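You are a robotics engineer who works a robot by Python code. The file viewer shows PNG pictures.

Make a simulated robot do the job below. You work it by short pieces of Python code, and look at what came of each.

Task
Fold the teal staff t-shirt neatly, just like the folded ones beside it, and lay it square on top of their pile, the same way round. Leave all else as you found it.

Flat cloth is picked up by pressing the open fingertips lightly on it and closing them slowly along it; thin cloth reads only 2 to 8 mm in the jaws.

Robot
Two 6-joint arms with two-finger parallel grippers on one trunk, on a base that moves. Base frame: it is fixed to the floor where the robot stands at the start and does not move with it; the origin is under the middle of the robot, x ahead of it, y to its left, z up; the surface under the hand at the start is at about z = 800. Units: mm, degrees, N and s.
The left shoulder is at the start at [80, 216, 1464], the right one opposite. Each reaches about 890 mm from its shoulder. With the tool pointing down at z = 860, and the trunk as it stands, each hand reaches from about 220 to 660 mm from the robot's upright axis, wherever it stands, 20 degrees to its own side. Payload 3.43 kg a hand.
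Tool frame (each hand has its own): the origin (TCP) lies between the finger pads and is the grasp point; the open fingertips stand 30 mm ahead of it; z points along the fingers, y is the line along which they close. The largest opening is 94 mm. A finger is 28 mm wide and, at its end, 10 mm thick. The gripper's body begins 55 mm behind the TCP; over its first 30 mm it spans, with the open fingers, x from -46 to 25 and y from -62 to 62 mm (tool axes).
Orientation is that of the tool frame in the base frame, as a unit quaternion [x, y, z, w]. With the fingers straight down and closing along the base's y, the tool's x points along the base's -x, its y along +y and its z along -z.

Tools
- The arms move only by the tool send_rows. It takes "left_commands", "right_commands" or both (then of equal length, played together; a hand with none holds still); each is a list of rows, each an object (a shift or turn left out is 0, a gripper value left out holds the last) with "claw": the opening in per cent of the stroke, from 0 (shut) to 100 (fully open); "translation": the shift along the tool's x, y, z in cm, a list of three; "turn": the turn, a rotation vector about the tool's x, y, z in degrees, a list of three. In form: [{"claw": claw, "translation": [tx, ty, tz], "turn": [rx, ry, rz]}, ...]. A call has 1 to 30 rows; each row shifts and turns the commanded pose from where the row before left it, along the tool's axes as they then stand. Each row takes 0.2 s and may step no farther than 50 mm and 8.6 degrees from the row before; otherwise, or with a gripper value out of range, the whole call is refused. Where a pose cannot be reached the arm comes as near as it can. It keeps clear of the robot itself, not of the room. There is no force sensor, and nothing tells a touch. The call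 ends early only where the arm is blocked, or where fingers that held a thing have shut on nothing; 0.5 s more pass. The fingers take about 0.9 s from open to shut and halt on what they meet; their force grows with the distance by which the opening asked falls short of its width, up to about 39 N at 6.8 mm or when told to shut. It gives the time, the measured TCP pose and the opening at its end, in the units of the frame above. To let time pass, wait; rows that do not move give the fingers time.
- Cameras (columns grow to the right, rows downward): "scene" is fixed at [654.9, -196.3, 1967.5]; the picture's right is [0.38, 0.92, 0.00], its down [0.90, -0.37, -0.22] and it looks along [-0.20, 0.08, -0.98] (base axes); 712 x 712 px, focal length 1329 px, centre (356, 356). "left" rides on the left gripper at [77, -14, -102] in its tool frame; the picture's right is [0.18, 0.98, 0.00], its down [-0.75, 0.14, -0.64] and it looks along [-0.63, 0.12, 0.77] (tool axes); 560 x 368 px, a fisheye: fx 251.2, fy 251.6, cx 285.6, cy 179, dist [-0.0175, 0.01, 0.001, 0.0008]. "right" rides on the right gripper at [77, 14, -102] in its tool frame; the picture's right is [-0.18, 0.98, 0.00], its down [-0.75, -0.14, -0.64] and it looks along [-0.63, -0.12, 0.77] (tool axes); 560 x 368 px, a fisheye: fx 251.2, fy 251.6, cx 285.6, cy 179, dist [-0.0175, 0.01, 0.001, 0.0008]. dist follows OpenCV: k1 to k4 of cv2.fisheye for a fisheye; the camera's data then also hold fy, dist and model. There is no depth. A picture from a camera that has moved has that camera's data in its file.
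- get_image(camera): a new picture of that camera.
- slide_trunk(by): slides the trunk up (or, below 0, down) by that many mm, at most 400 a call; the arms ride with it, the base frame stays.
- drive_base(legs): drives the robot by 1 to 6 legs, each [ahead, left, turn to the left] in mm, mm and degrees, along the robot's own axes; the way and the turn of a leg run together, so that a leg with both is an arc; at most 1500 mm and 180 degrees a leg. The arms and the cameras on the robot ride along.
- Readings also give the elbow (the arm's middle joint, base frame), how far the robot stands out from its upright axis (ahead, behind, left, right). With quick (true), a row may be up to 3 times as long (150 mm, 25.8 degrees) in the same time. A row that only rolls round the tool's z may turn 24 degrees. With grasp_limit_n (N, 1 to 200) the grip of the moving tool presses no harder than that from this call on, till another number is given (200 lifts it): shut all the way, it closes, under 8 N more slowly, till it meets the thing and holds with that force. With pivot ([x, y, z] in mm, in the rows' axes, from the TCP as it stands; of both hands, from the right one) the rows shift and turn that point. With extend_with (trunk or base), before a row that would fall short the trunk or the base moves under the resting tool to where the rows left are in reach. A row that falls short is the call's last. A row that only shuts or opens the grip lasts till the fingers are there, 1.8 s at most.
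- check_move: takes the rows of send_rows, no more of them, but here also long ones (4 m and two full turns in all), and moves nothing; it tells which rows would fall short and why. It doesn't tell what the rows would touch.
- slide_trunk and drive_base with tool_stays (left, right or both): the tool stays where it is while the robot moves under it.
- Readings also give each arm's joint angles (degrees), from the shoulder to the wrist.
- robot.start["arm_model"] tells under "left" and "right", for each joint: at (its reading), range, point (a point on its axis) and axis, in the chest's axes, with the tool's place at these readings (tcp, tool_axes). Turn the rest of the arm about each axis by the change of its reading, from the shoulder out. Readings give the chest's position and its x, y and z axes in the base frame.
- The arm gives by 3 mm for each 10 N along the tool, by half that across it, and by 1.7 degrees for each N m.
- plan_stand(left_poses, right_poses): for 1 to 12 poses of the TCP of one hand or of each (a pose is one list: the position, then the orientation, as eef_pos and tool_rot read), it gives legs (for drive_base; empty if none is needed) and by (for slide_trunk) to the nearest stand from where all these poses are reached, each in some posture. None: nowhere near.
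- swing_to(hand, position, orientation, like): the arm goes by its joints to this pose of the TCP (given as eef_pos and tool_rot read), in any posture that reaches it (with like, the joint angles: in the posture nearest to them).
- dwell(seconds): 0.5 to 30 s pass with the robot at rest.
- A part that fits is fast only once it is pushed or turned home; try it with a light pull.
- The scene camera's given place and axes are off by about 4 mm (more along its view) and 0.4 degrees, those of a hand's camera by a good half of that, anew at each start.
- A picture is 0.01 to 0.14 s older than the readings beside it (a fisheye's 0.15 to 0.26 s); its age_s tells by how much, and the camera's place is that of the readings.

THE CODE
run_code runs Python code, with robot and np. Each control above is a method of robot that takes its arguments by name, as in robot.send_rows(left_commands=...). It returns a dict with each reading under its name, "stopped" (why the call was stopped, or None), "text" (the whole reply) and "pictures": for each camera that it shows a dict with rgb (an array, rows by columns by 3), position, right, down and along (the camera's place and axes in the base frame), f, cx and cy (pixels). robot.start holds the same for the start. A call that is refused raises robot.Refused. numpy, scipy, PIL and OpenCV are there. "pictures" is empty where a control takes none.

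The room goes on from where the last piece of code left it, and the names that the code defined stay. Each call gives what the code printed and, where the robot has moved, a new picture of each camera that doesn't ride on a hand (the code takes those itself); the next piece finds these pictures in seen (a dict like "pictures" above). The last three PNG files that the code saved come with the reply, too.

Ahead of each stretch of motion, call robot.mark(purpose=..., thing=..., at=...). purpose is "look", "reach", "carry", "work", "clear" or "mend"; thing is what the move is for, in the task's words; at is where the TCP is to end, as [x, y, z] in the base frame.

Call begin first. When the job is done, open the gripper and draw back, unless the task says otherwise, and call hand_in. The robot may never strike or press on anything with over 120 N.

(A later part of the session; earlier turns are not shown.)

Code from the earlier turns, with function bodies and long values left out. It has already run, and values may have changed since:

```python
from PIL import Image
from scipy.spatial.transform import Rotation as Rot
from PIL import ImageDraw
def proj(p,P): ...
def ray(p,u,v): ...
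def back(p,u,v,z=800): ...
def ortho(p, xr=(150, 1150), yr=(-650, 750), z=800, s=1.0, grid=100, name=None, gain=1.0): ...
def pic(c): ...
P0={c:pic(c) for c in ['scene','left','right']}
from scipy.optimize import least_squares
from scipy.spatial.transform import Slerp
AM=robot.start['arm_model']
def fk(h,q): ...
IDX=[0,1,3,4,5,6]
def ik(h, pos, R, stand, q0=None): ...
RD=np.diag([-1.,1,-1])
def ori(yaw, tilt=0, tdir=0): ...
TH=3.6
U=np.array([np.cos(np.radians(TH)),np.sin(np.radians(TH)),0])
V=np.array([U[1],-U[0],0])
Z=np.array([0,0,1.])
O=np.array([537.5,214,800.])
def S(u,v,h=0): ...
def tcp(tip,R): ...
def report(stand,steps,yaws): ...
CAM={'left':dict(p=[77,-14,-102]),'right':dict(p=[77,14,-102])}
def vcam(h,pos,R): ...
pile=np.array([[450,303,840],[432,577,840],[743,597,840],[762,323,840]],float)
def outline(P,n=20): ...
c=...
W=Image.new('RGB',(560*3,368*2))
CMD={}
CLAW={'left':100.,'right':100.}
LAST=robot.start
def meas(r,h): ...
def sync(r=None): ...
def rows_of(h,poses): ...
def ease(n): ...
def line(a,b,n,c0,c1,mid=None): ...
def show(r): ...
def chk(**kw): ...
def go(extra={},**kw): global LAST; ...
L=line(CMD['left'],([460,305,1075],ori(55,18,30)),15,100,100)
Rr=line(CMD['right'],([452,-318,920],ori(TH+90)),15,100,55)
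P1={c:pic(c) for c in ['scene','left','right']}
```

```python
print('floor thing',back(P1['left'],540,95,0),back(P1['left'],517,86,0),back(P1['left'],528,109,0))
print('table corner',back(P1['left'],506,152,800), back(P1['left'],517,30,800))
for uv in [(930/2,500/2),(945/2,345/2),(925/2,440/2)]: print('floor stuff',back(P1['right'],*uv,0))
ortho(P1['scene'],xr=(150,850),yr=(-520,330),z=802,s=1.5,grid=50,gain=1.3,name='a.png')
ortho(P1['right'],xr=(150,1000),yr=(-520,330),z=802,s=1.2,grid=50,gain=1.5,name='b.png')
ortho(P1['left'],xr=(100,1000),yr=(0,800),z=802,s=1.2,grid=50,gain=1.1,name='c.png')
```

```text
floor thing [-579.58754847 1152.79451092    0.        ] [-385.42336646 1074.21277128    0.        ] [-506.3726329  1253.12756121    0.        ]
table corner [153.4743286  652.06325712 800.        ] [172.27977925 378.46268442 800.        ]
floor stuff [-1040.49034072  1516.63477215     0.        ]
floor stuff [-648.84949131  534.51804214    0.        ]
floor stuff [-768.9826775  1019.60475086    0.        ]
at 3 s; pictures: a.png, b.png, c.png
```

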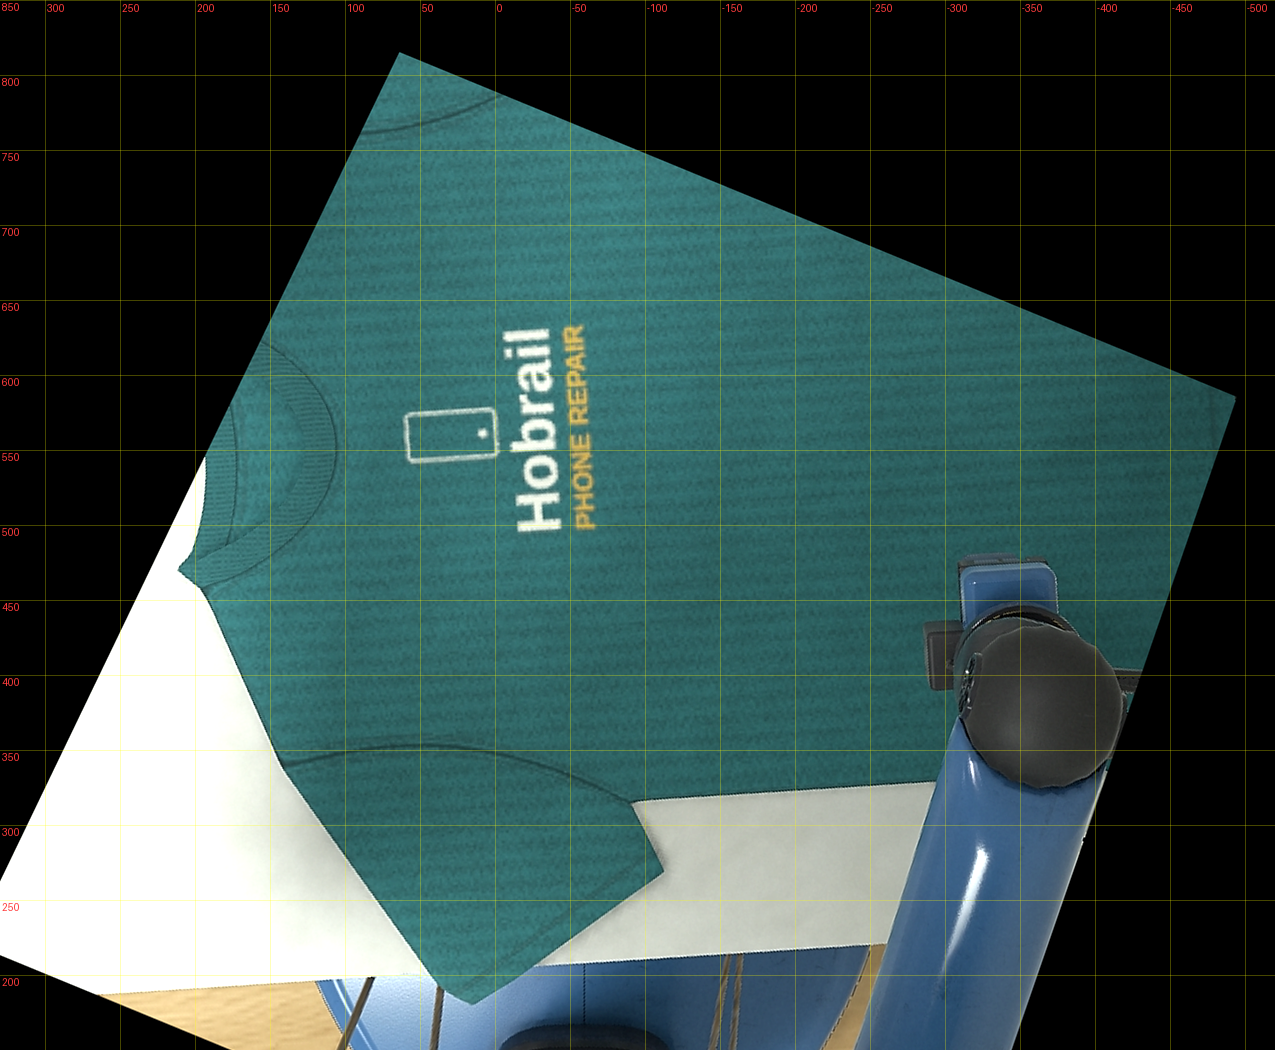

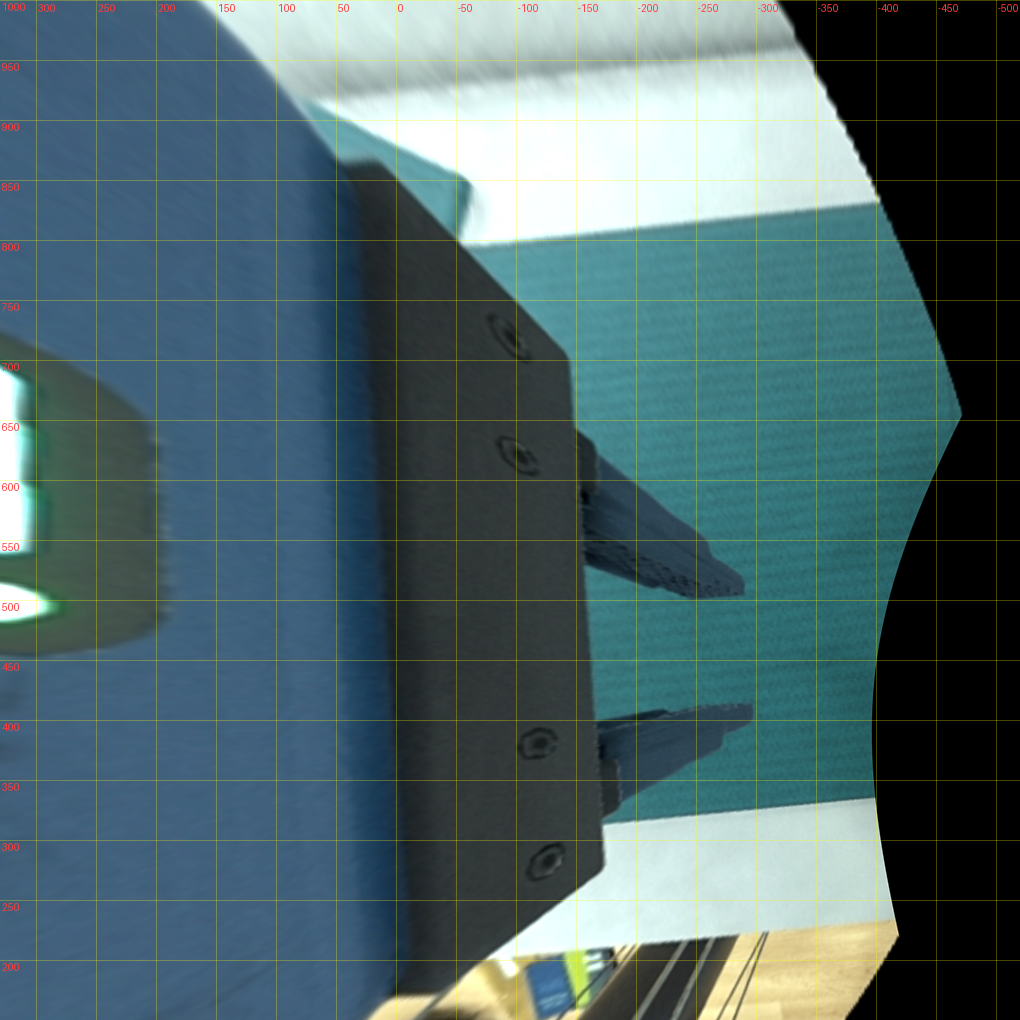

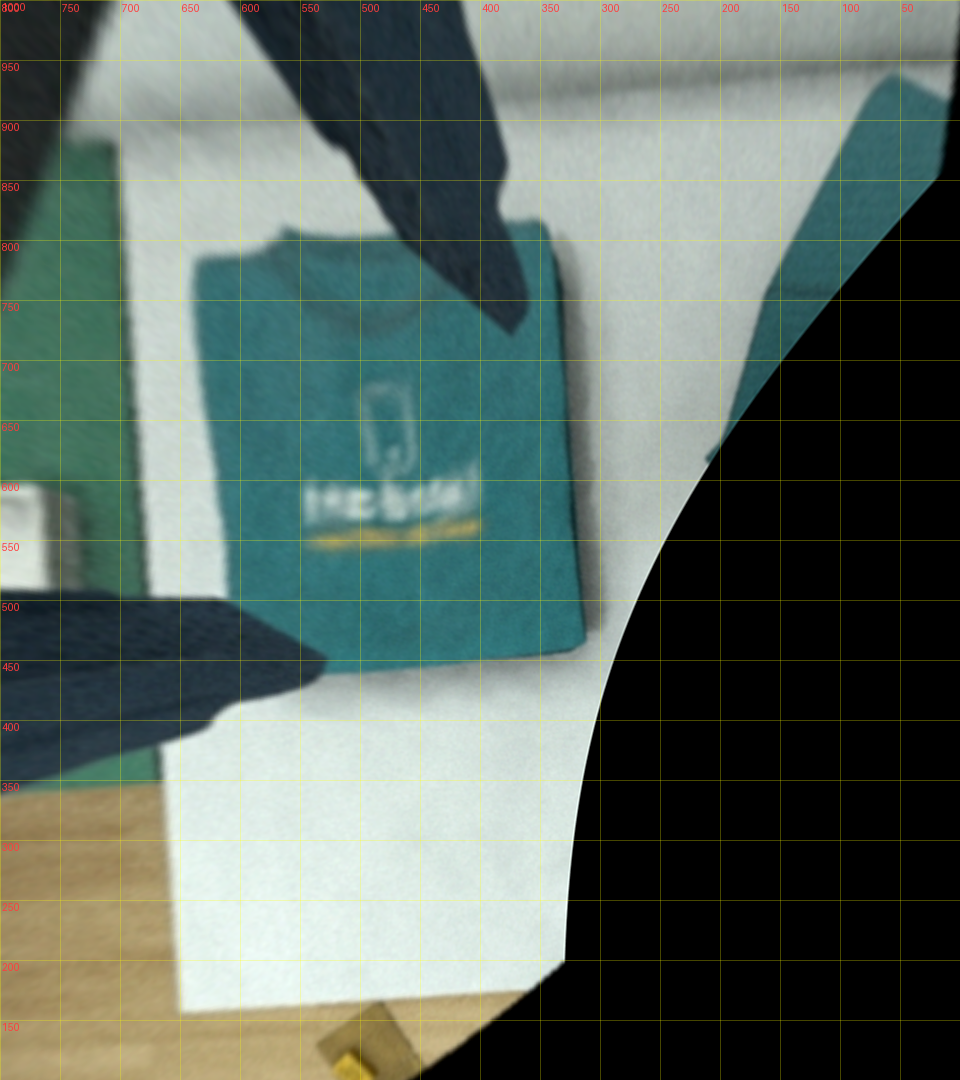

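```python
P1={c:pic(c) for c in ['scene','left','right']}
print(P1['left']['position'],P1['right']['position'])
ortho(P1['right'],xr=(150,1000),yr=(-520,330),z=802,s=1.2,grid=50,gain=1.5,name='b.png')
ortho(P1['left'],xr=(380,820),yr=(250,690),z=840,s=2.2,grid=50,gain=1.2,name='c.png')
for uv in [(121,220),(135,90),(160,10),(480,62),(440,25),(220,100),(330,85)]: print(uv,[np.round(back(P1['scene'],*uv,z)) for z in (150,300)])
```

```text
[ 402.8  221.6 1152.1] [ 442.6 -393.9 1022.8]
(121, 220) [array([ -32., -278.,  150.]), array([  24., -271.,  300.])]
(135, 90) [array([-212., -190.,  150.]), array([-141., -190.,  300.])]
(160, 10) [array([-318., -111.,  150.]), array([-238., -118.,  300.])]
(480, 62) [array([-60., 296., 150.]), array([ -1., 255., 300.])]
(440, 25) [array([-137.,  265.,  150.]), array([-72., 227., 300.])]
(220, 100) [array([-150.,  -80.,  150.]), array([-84., -90., 300.])]
(330, 85) [array([-111.,   78.,  150.]), array([-48.,  55., 300.])]
at 3 s; pictures: b.png, c.png
```

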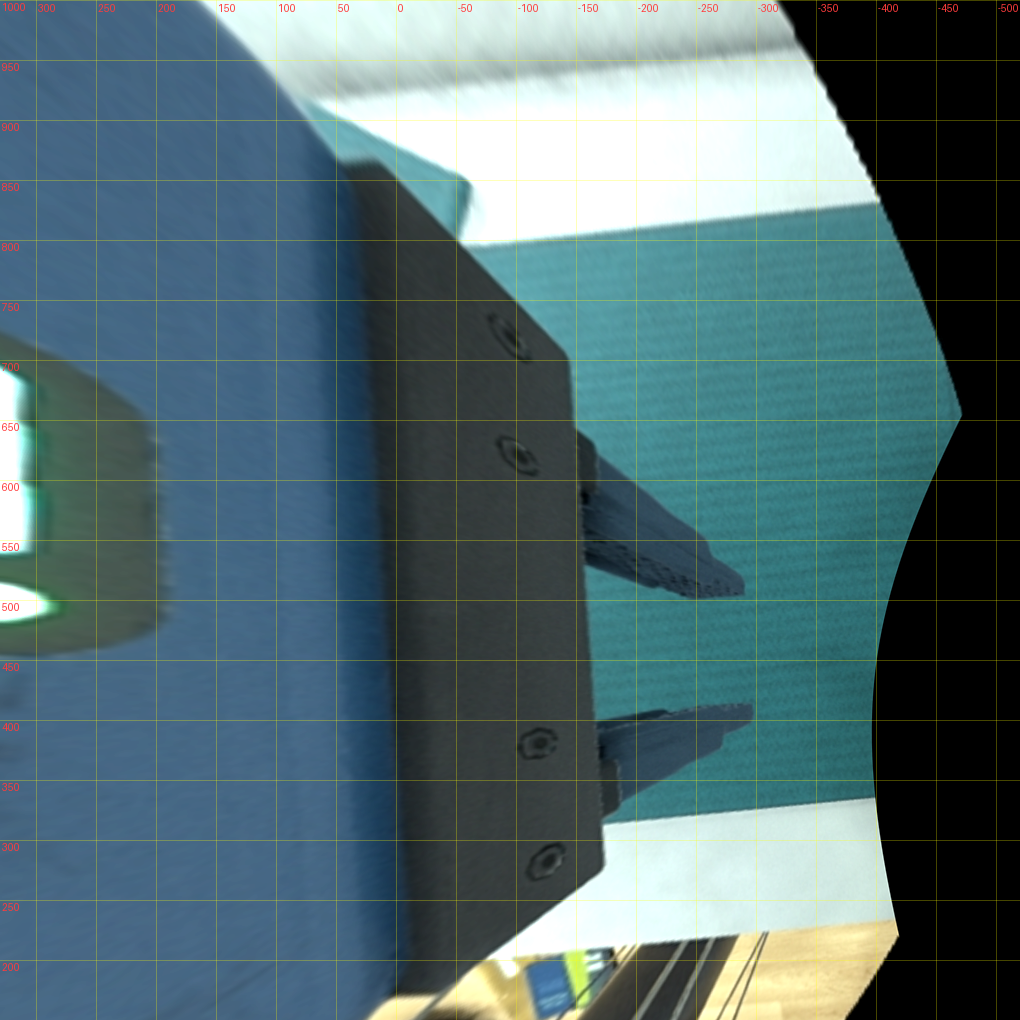

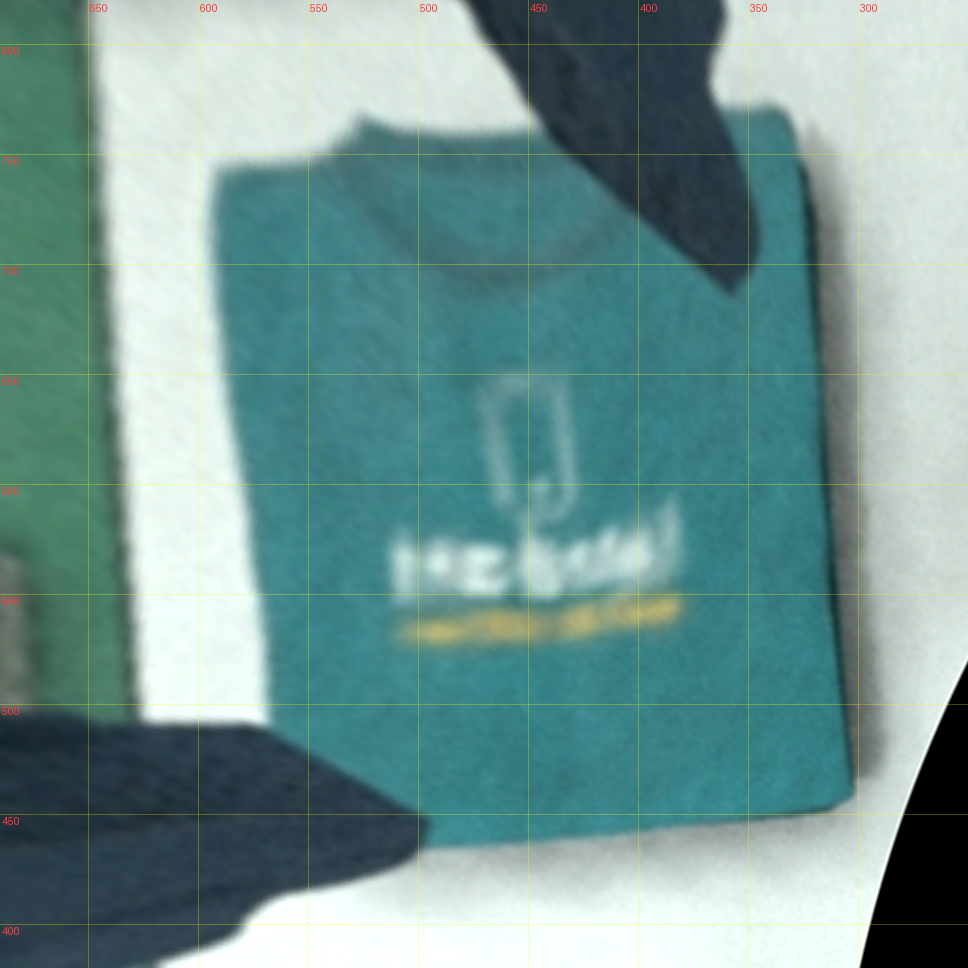

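```python
def ok(h,v,u,hh,tl,stand,side=0):
    R=ori(TH+90,tl,TH); q,e,pts=ik(h,tcp(S(u,v,hh),R),R,stand)
    return e<0.5 and 16<q[3]<145 and abs(q[5])<113 and abs(q[6])<168
def tilts(u,hh,stand):
    return [tl for tl in range(-20,71,10) if ok('left',55,u,hh,tl,stand) and ok('right',683,u,hh,tl,stand)]
import time; t0=time.time()
for D in (60,110):
  for stand in [(0,-150,0,1460),(0,-150,0,1400),(-50,-150,0,1400),(-50,-150,0,1340)]:
    print('D',D,stand)
    for nm,u,hh in [('p1',-134,0),('top1',-134-D+265,270),('end1',-134-D,8),('p2',134-D,0),('top2',-115-D,262)]:
        print('   ',nm,tilts(u,hh,stand))
print(time.time()-t0)
```

```text
D 60 (0, -150, 0, 1460)
    p1 [-20, -10, 0, 10, 20, 30, 40, 50, 70]
    top1 [10, 20, 30, 40, 50, 60, 70]
    end1 [-20, -10, 0, 10, 20, 30, 40, 70]
    p2 [20, 30, 40, 50]
    top2 [50, 60, 70]
D 60 (0, -150, 0, 1400)
    p1 [-20, -10, 0, 10, 20, 30, 40, 50, 70]
    top1 [30, 40, 50, 60, 70]
    end1 [-10, 0, 10, 20, 30, 40, 50, 70]
    p2 [10, 20, 30, 40, 50, 60, 70]
    top2 []
D 60 (-50, -150, 0, 1400)
    p1 [-20, -10, 0, 10, 20, 30, 40, 50, 60, 70]
    top1 [20, 30, 40, 50, 60, 70]
    end1 [-10, 0, 10, 20, 30, 40, 50, 70]
    p2 [20, 30, 40, 50, 60, 70]
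    top2 [70]
D 60 (-50, -150, 0, 1340)
    p1 [0, 10, 20, 30, 40, 50, 60]
    top1 [30, 40, 50, 60, 70]
    end1 [0, 10, 20, 30, 40, 50, 60]
    p2 [10, 20, 30, 40, 50, 60, 70]
    top2 []
D 110 (0, -150, 0, 1460)
    p1 [-20, -10, 0, 10, 20, 30, 40, 50, 70]
    top1 [20, 30, 40, 50, 60, 70]
    end1 [-20, -10, 0, 10, 20, 30, 40, 70]
    p2 [0, 10, 20, 30, 40, 50, 70]
    top2 [60, 70]
D 110 (0, -150, 0, 1400)
    p1 [-20, -10, 0, 10, 20, 30, 40, 50, 70]
    top1 [30, 40, 50, 60, 70]
    end1 [-10, 0, 10, 20, 30, 40, 70]
    p2 [-10, 0, 10, 20, 30, 40, 50, 60, 70]
    top2 []
D 110 (-50, -150, 0, 1400)
    p1 [-20, -10, 0, 10, 20, 30, 40, 50, 60, 70]
    top1 [30, 40, 50, 60, 70]
    end1 [-10, 0, 10, 20, 30, 40, 50, 70]
    p2 [10, 20, 30, 40, 50, 60, 70]
    top2 []
D 110 (-50, -150, 0, 1340)
    p1 [0, 10, 20, 30, 40, 50, 60]
    top1 [40, 50, 60, 70]
    end1 [0, 10, 20, 30, 40, 50]
    p2 [0, 10, 20, 30, 40, 50, 60, 70]
    top2 []
8.970306873321533
at 3 s; pictures: none, as the robot has not moved
```

```python
robot.mark(purpose='reach',thing='teal staff t-shirt',at=[440,145,1075])
r=robot.drive_base(legs=[[-6,-186,3.7]]); LAST=r; sync(); show(r); print(r['text'])
P2={c:pic(c) for c in ['scene','left','right']}
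ortho(P2['right'],xr=(150,1000),yr=(-680,-100),z=802,s=1.2,grid=50,gain=1.5,name='b.png')
ortho(P2['left'],xr=(100,1000),yr=(-100,800),z=802,s=1.2,grid=50,gain=1.1,name='c.png')
```

```text
left [ 440.4  151.6 1074. ] dev [0. 0. 0.] ang 0.0 grip 94.0 [10.1, 3.1, 0.0, 124.9, -6.3, -110.8, 41.6]
right [ 471.7 -471.2  921.1] dev [0. 0. 0.] ang 0.0 grip 52.9 [15.3, 4.8, 0.0, 95.4, -0.1, -100.4, -108.9]
t 5.3 stopped None base [-0.9, -187.8, 3.5] chest [0.9, -180.7, 1463.4]
t: 5.3
left_eef_pos: [440.4, 151.6, 1074.0]
left_tool_rot: [-0.482, 0.862, 0.009, 0.156]
left_grip_width: 94.0
left_joint angles: [10.1, 3.1, 0.0, 124.9, -6.3, -110.8, 41.6]
left_elbow: [122.0, 49.0, 1104.0]
right_eef_pos: [471.7, -471.2, 921.1]
right_tool_rot: [0.75, -0.661, 0.0, 0.003]
right_grip_width: 52.9
right_joint angles: [15.3, 4.8, 0.0, 95.4, -0.1, -100.4, -108.9]
right_elbow: [160.0, -409.0, 1106.0]
trunk travel left (down, up): [-795.0, 45.0]
robot x, y, heading: [-0.9, -187.8, 3.5]
stands out: [520.0, 340.0, 360.0, 420.0]
chest position: [0.9, -180.7, 1463.4]
chest axes: [[0.998, 0.0633, -0.0006], [-0.0633, 0.998, -0.0032], [0.0004, 0.0032, 1.0]]
at 5 s; pictures: scene, b.png, c.png
```

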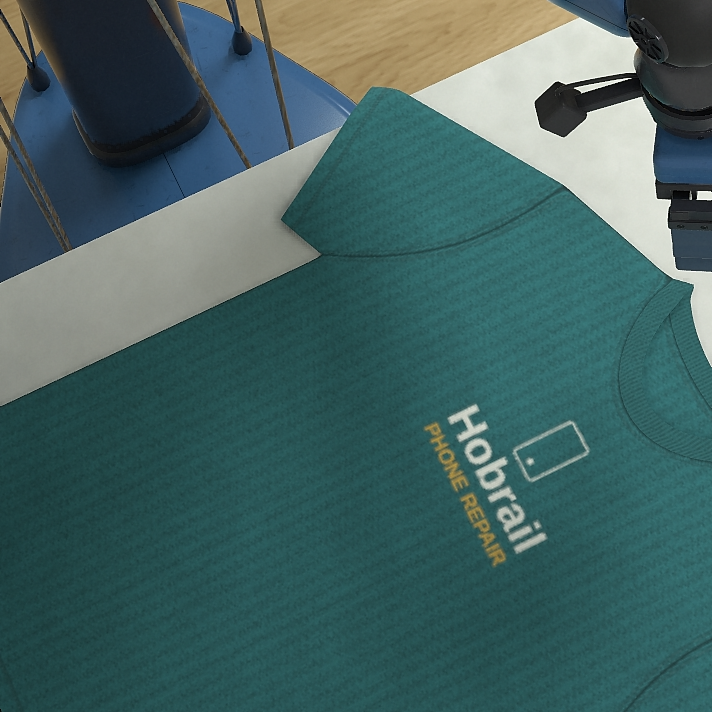

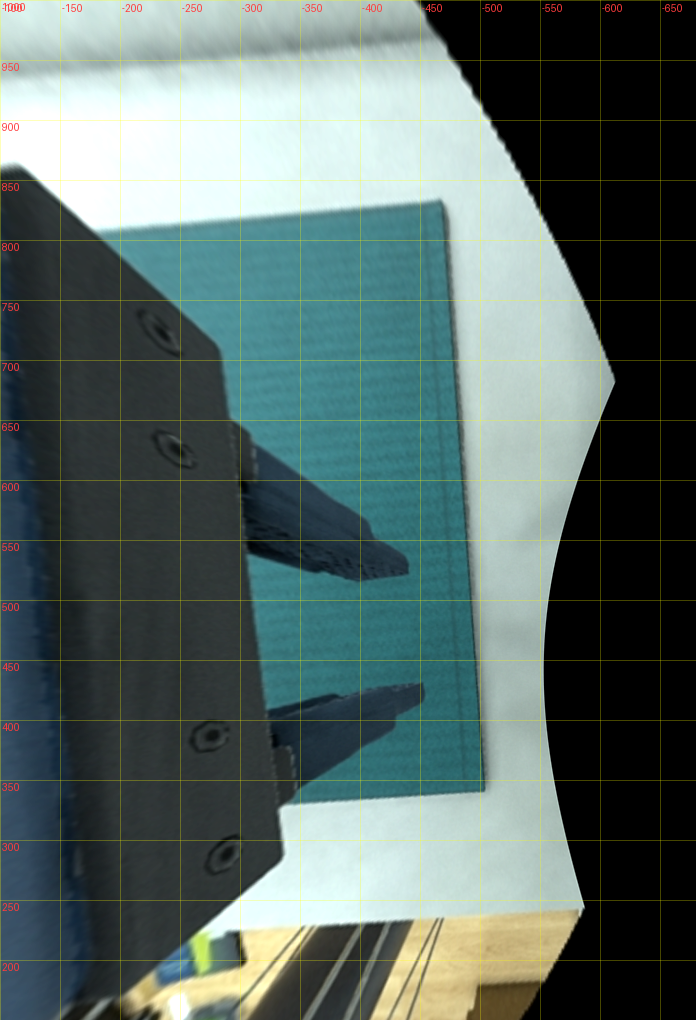

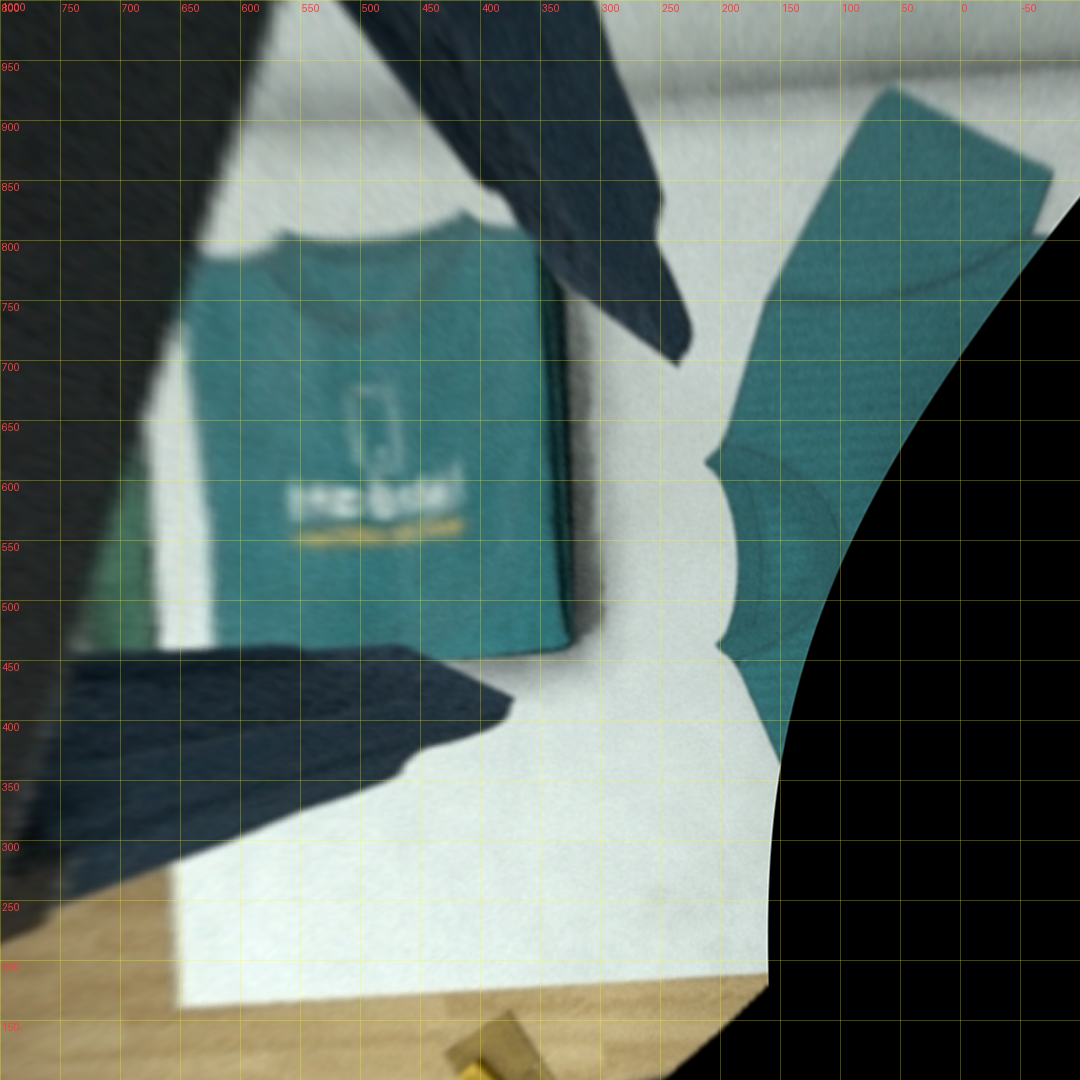

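```python
r=robot.get_image(camera='right'); print(r['text'])
P2={c:pic(c) for c in ['scene','left','right']}
print(P2['left']['position'],P2['right']['position'])
def zoom(p,box,k,name,gain=1.0):
    a=np.clip(p['rgb'][box[1]:box[3],box[0]:box[2]].astype(float)*gain,0,255).astype(np.uint8)
    Image.fromarray(a).resize((int(a.shape[1]*k),int(a.shape[0]*k)),Image.BICUBIC).save(name)
zoom(P2['right'],(0,0,560,260),2.8,'a.png',1.5)
zoom(P2['scene'],(560,230,712,490),4,'b.png',1.6)
zoom(P2['scene'],(250,70,470,290),4,'c.png',1.4)
```

```text
taken
[ 389.1   64.3 1150.4] [ 467.5 -548.3 1023.6]
at 5 s; pictures: a.png, b.png, c.png
```

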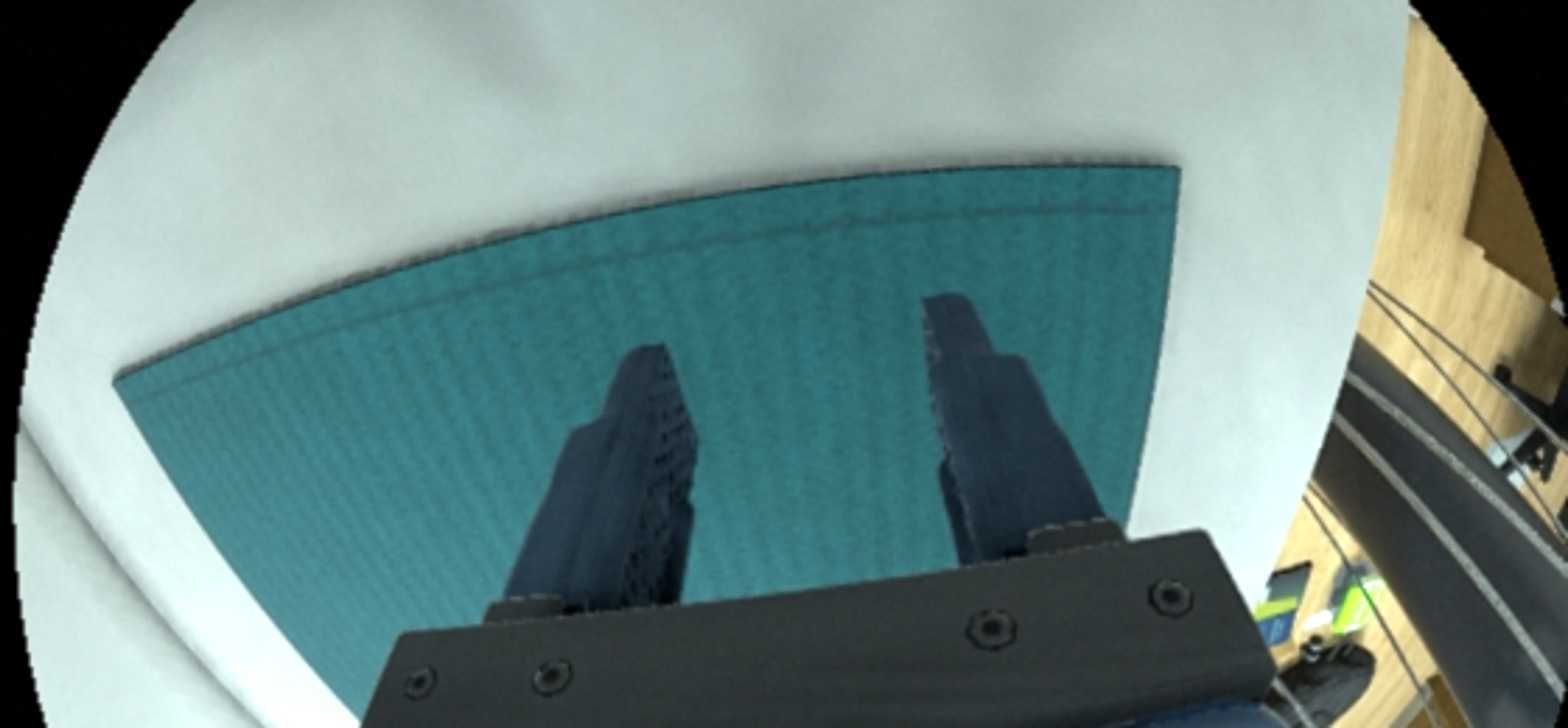

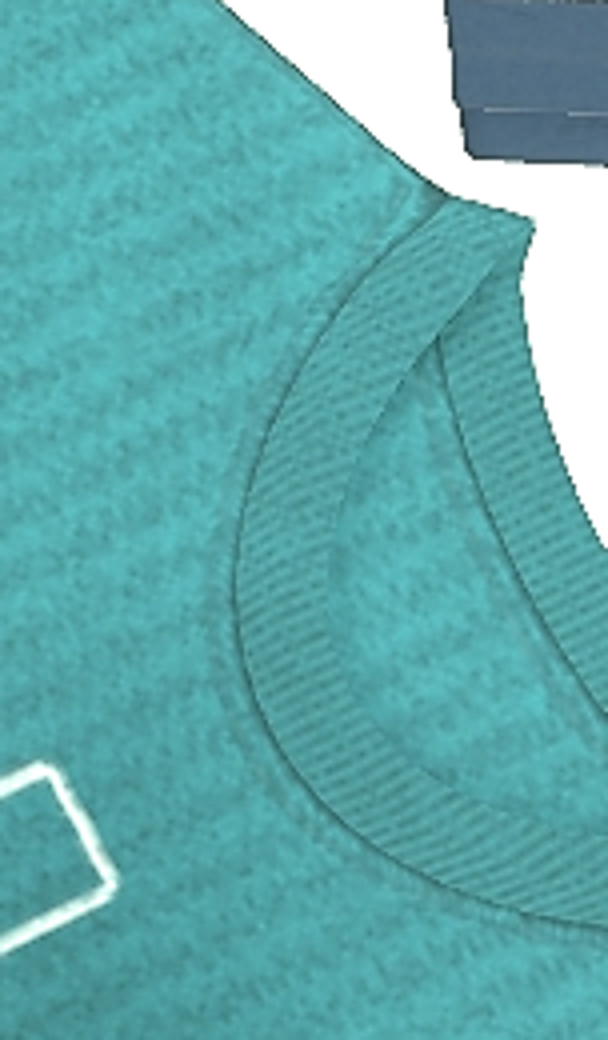

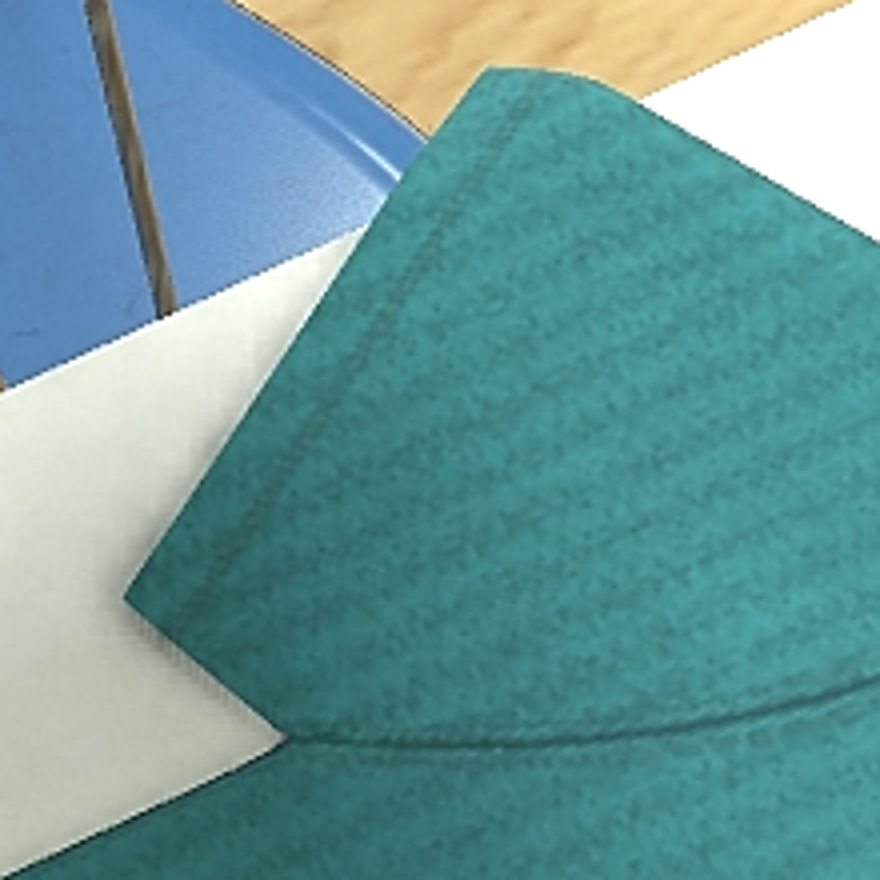

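```python
def pose_from_cam(h,p):
    A=np.array([CAM[h][k] for k in ('right','down','along')]).T; B=np.array([p[k] for k in ('right','down','along')]).T
    R=Rot.from_matrix(B@np.linalg.inv(A)).as_matrix(); return p['position']-R@CAM[h]['position'],R
for h in CMD:
    q=pose_from_cam(h,P2[h]); print(h,q[0],CMD[h][0]); CMD[h]=q
TH=3.9
U=np.array([np.cos(np.radians(TH)),np.sin(np.radians(TH)),0]); V=np.array([U[1],-U[0],0])
G1={'left':np.array([408.5,145.7,800]),'right':np.array([450.5,-473.5,800])}
RG=ori(TH+90)
L=line(CMD['left'],(G1['left']+[0,0,46],RG),11,100,55,mid=[412,146,960])
Rr=line(CMD['right'],(G1['right']+[0,0,46],RG),11,55,55,mid=[452,-473,890])
chk(left=L,right=Rr)
robot.mark(purpose='reach',thing='teal staff t-shirt (near fold line, shoulder and hem)',at=(G1['left']+[0,0,30]).tolist())
r=go(left=L,right=Rr)
def hands(P,name='a.png',k=1.5,gain=1.3):
    W=Image.new('RGB',(int(560*k)*2,int(368*k)))
    for i,h in enumerate(('left','right')):
        a=np.clip(P[h]['rgb'].astype(float)*gain,0,255).astype(np.uint8)
        W.paste(Image.fromarray(a).resize((int(560*k),int(368*k)),Image.BICUBIC),(i*int(560*k),0))
    W.save(name)
def pics(): return {c:pic(c) for c in ['scene','left','right']}
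P3=pics(); hands(P3)
ortho(P3['left'],xr=(280,680),yr=(40,300),z=802,s=2,grid=50,gain=1.3,name='b.png')
ortho(P3['right'],xr=(280,680),yr=(-600,-340),z=802,s=2,grid=50,gain=1.3,name='c.png')
```

```text
left [ 441.47836414  151.27459538 1073.84389816] [ 440.4  151.6 1074. ]
right [ 472.4012858  -470.84620102  921.01512577] [ 471.7 -471.2  921.1]
every row is in reach
left [406.9 143.7 847.1] dev [-1.6 -2.   1.1] ang 0.3 grip 51.1 [13.9, 0.8, 0.0, 86.9, -0.2, -88.0, 76.6]
right [ 449.5 -475.9  845.1] dev [-1.  -2.4 -0.9] ang 0.4 grip 52.9 [16.4, 2.2, 0.0, 85.1, 0.0, -87.6, -107.0]
t 8.2 stopped None base [-0.9, -187.8, 3.5] chest [0.4, -185.1, 1463.4]
at 8 s; pictures: scene, a.png, b.png, c.png
```

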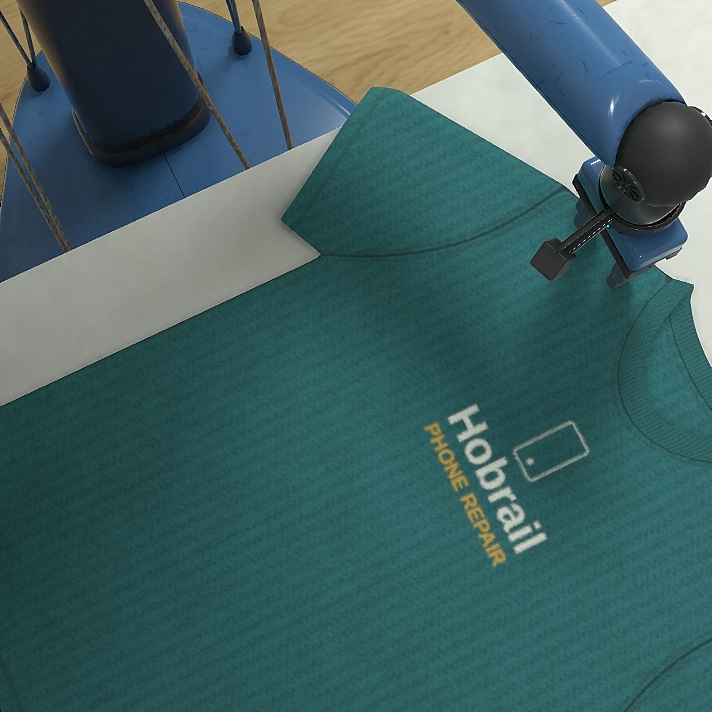

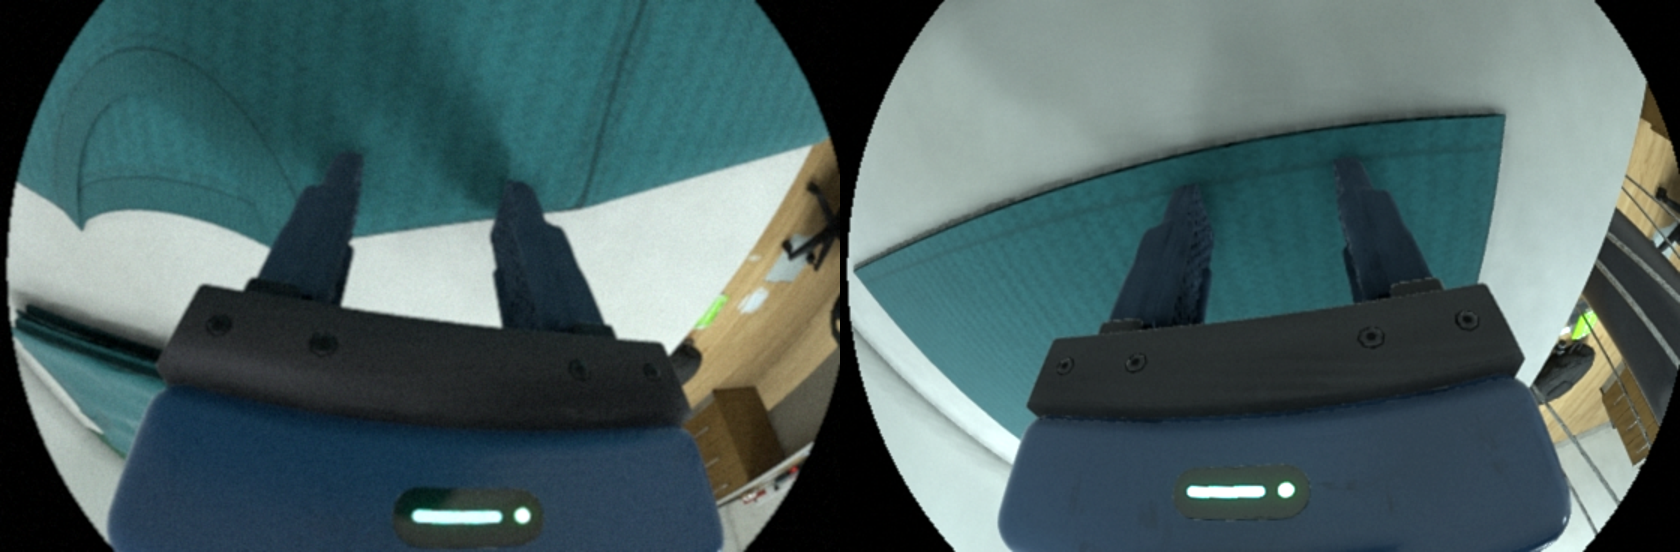

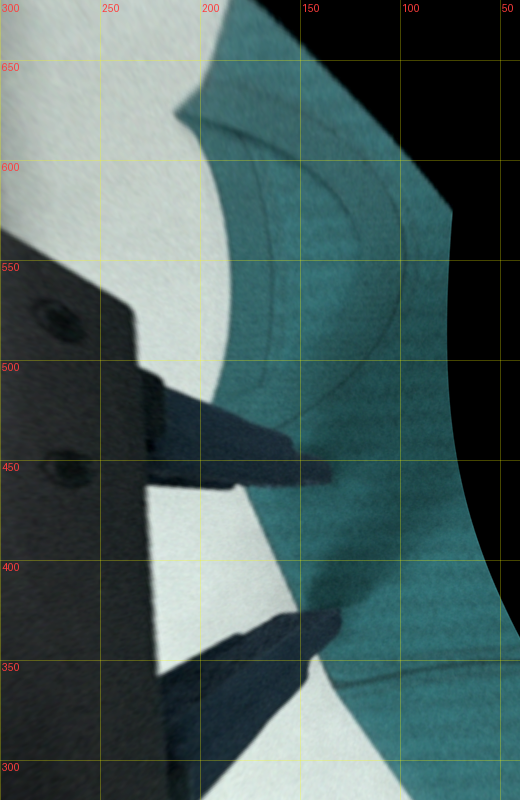

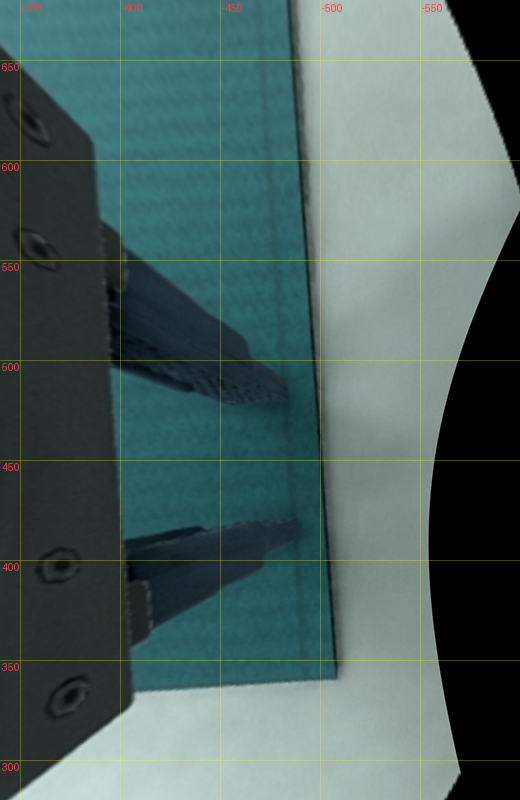

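```python
for h in CMD: CMD[h]=pose_from_cam(h,P3[h]); print(CMD[h][0])
G1={'left':np.array([414.5,145.,800]),'right':np.array([455.,-477.,800])}
mv={h:line(CMD[h],(G1[h]+[0,0,29],RG),4,55,55,mid=G1[h]+[0,0,40]) for h in CMD}
r=go(**mv)
P4=pics(); hands(P4)
for h in CMD: print(pose_from_cam(h,P4[h])[0])
```

```text
[408.73343545 144.27937087 846.89153089]
[ 450.13376146 -475.60838947  844.95057482]
left [412.8 144.8 832.9] dev [-1.7 -0.2  3.9] ang 0.3 grip 51.1 [14.0, 2.2, 0.0, 82.7, 0.2, -84.7, 76.4]
right [ 454.9 -478.1  832.3] dev [-0.1 -1.1  3.3] ang 0.5 grip 50.8 [16.7, 3.4, 0.0, 81.1, 0.3, -84.4, -106.8]
t 9.9 stopped None base [-0.9, -187.8, 3.5] chest [-1.4, -185.2, 1463.5]
[414.59346773 145.4109535  832.64987734]
[ 455.58158658 -477.68961534  832.35872898]
at 10 s; pictures: scene, a.png
```

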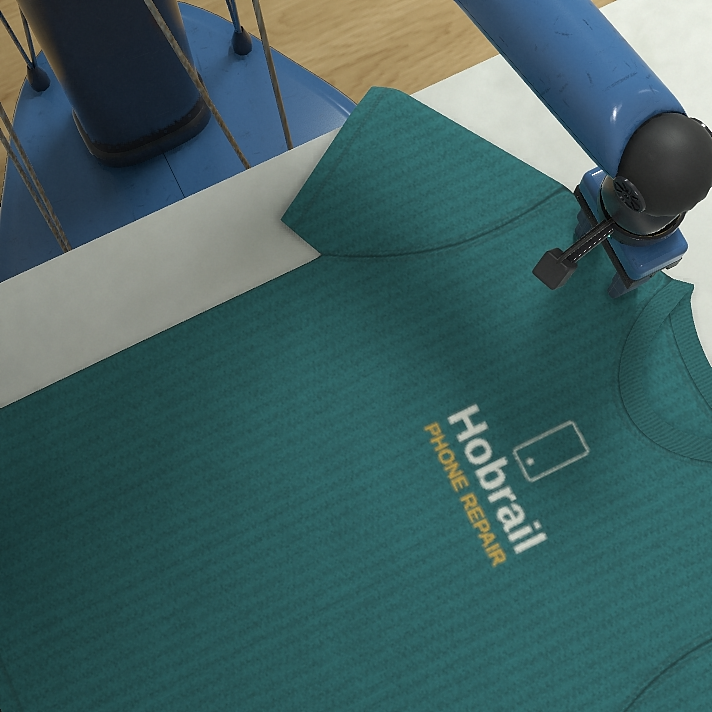

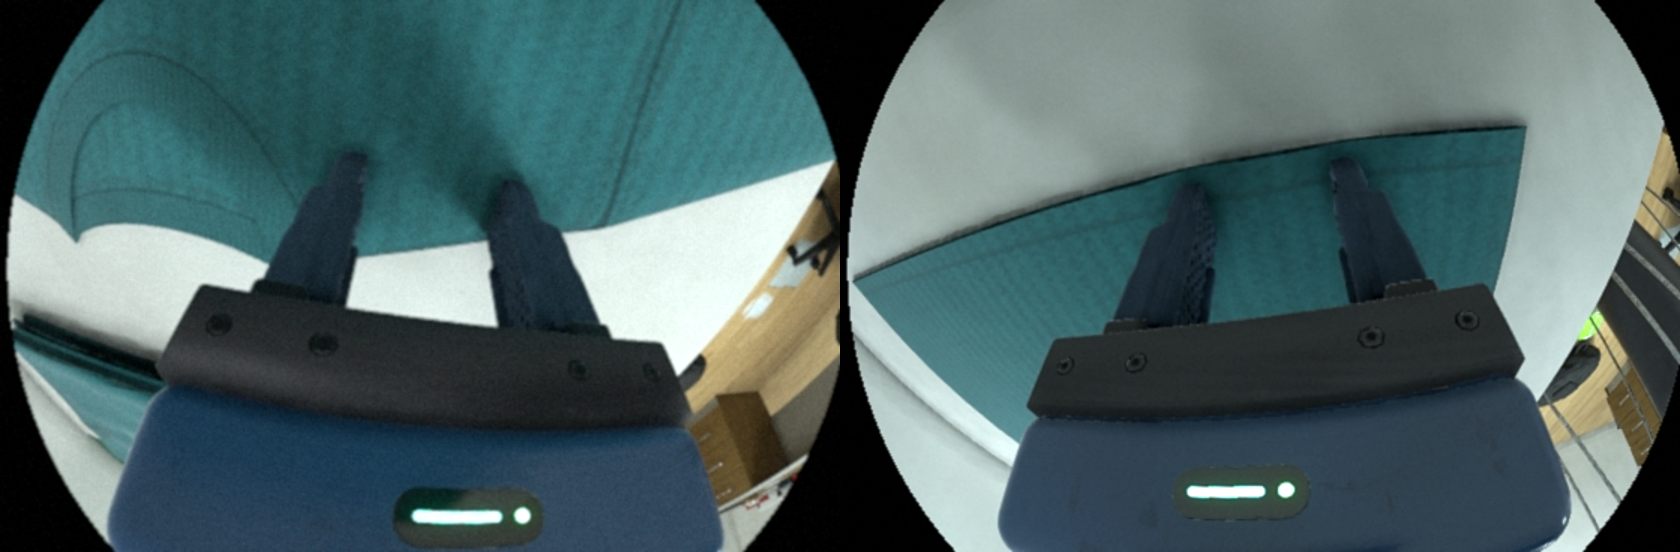

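```python
def close_rows(h,c0,n=8,dz=1.0):
    p,R=CMD[h]
    return [(p+np.array([0,0,dz*min(1,(i+1)/3)]),R,c0*(1-(i+1)/n)) for i in range(n)]+[(p+np.array([0,0,dz]),R,0)]*2
r=go(**{h:close_rows(h,55) for h in CMD})
P5=pics(); hands(P5)
```

```text
left [413.6 145.  833.2] dev [-0.9  0.   3.2] ang 0.3 grip 6.5 [13.9, 2.2, 0.0, 82.8, 0.0, -84.8, 76.3]
right [ 455.5 -477.8  832.4] dev [ 0.5 -0.8  2.4] ang 0.6 grip 3.6 [16.6, 3.3, 0.0, 81.3, 0.3, -84.5, -106.7]
t 18.5 stopped None base [-0.9, -187.8, 3.5] chest [-0.3, -185.2, 1463.4]
at 19 s; pictures: scene, a.png
```

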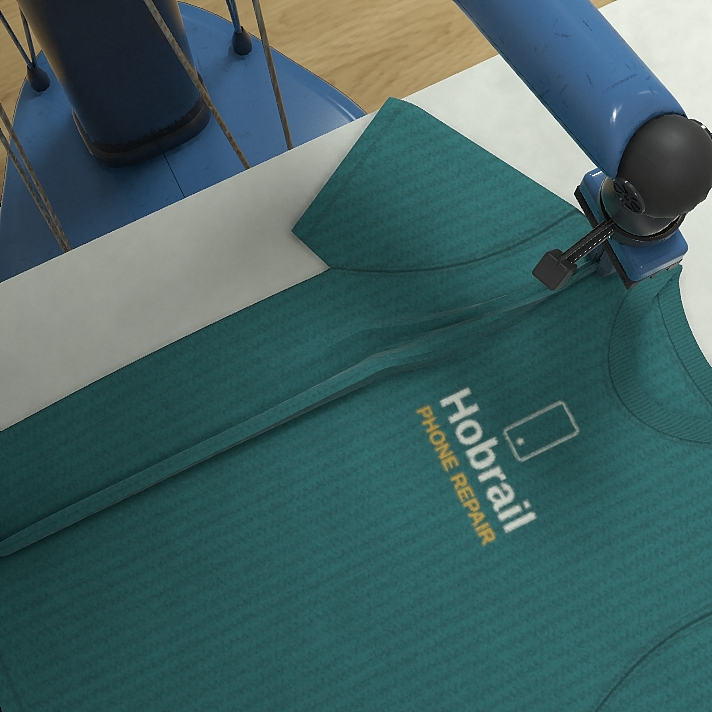

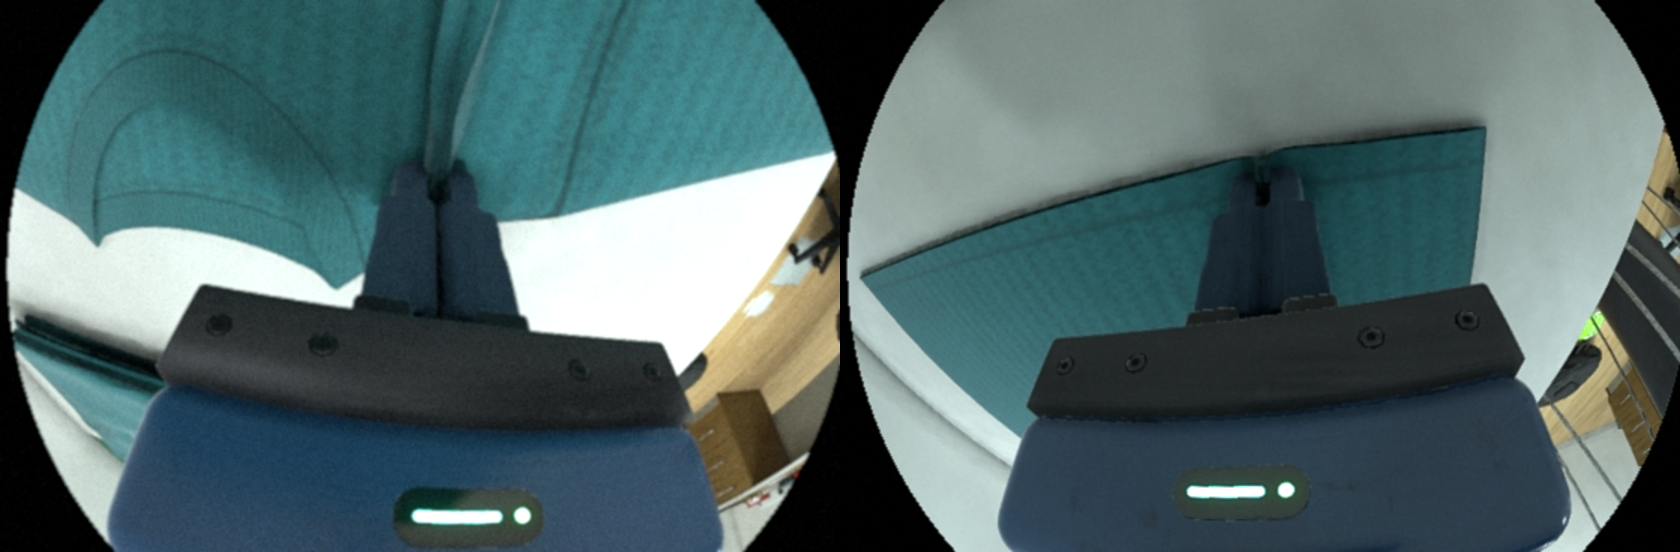

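```python
def stand_now():
    b=LAST['robot x, y, heading']; c=LAST['chest position']; return (c[0],c[1],b[2],c[2])
SG={'left':-1,'right':1}
def fpose(G,h,du,hh,tl,st,c=0):
    R=ori(TH+90,tl,TH); tip=G[h]+du*U+hh*Z+SG[h]*st*V
    return (tcp(tip,R),R,c)
def verify(mv,stand=None):
    stand=stand or stand_now()
    for h,v in mv.items():
        q=np.array(LAST[h+'_joint angles']); worst=0; Q=[]
        for p,R,c in v:
            q,e,pts=ik(h,p,R,stand,q); worst=max(worst,e); Q.append(q[IDX])
        Q=np.array(Q); rw=rows_of(h,v)
        print(h,'err',round(worst,1),'qmin',Q.min(0).round(),'qmax',Q.max(0).round(),'step',round(max(np.linalg.norm(x['translation']) for x in rw)*10,1),round(max(np.linalg.norm(x['turn']) for x in rw),1))
mv={h:[fpose(G1,h,160*t**1.25,2+246*t,24*t,3*min(1,3*t)) for t in ease(13)] for h in CMD}
verify(mv); chk(**mv)
robot.mark(purpose='work',thing='teal staff t-shirt: fold near side under',at=mv['left'][-1][0].tolist())
r=go(**mv)
P6=pics(); hands(P6)
```

```text
left err 0.0 qmin [ 12.   2.  85.   0. -98.  76.] qmax [ 14.  17. 105.   5. -86.  80.] step 28.5 2.4
right err 0.0 qmin [  14.    3.   84.    0.  -98. -107.] qmax [  16.   17.  104.    6.  -86. -102.] step 28.5 2.4
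every row is in reach
left [ 559.9  156.4 1076.2] dev [-1.9 -1.6  0.8] ang 0.2 grip 6.1 [12.1, 16.4, 0.0, 105.8, 4.8, -98.7, 79.8]
right [ 601.4 -471.9 1076.2] dev [-1.3 -2.   0.8] ang 0.4 grip 3.2 [14.7, 17.1, 0.0, 104.6, 6.3, -98.2, -102.6]
t 21.8 stopped None base [-0.9, -187.8, 3.5] chest [0.7, -185.0, 1463.4]
at 22 s; pictures: scene, a.png
```

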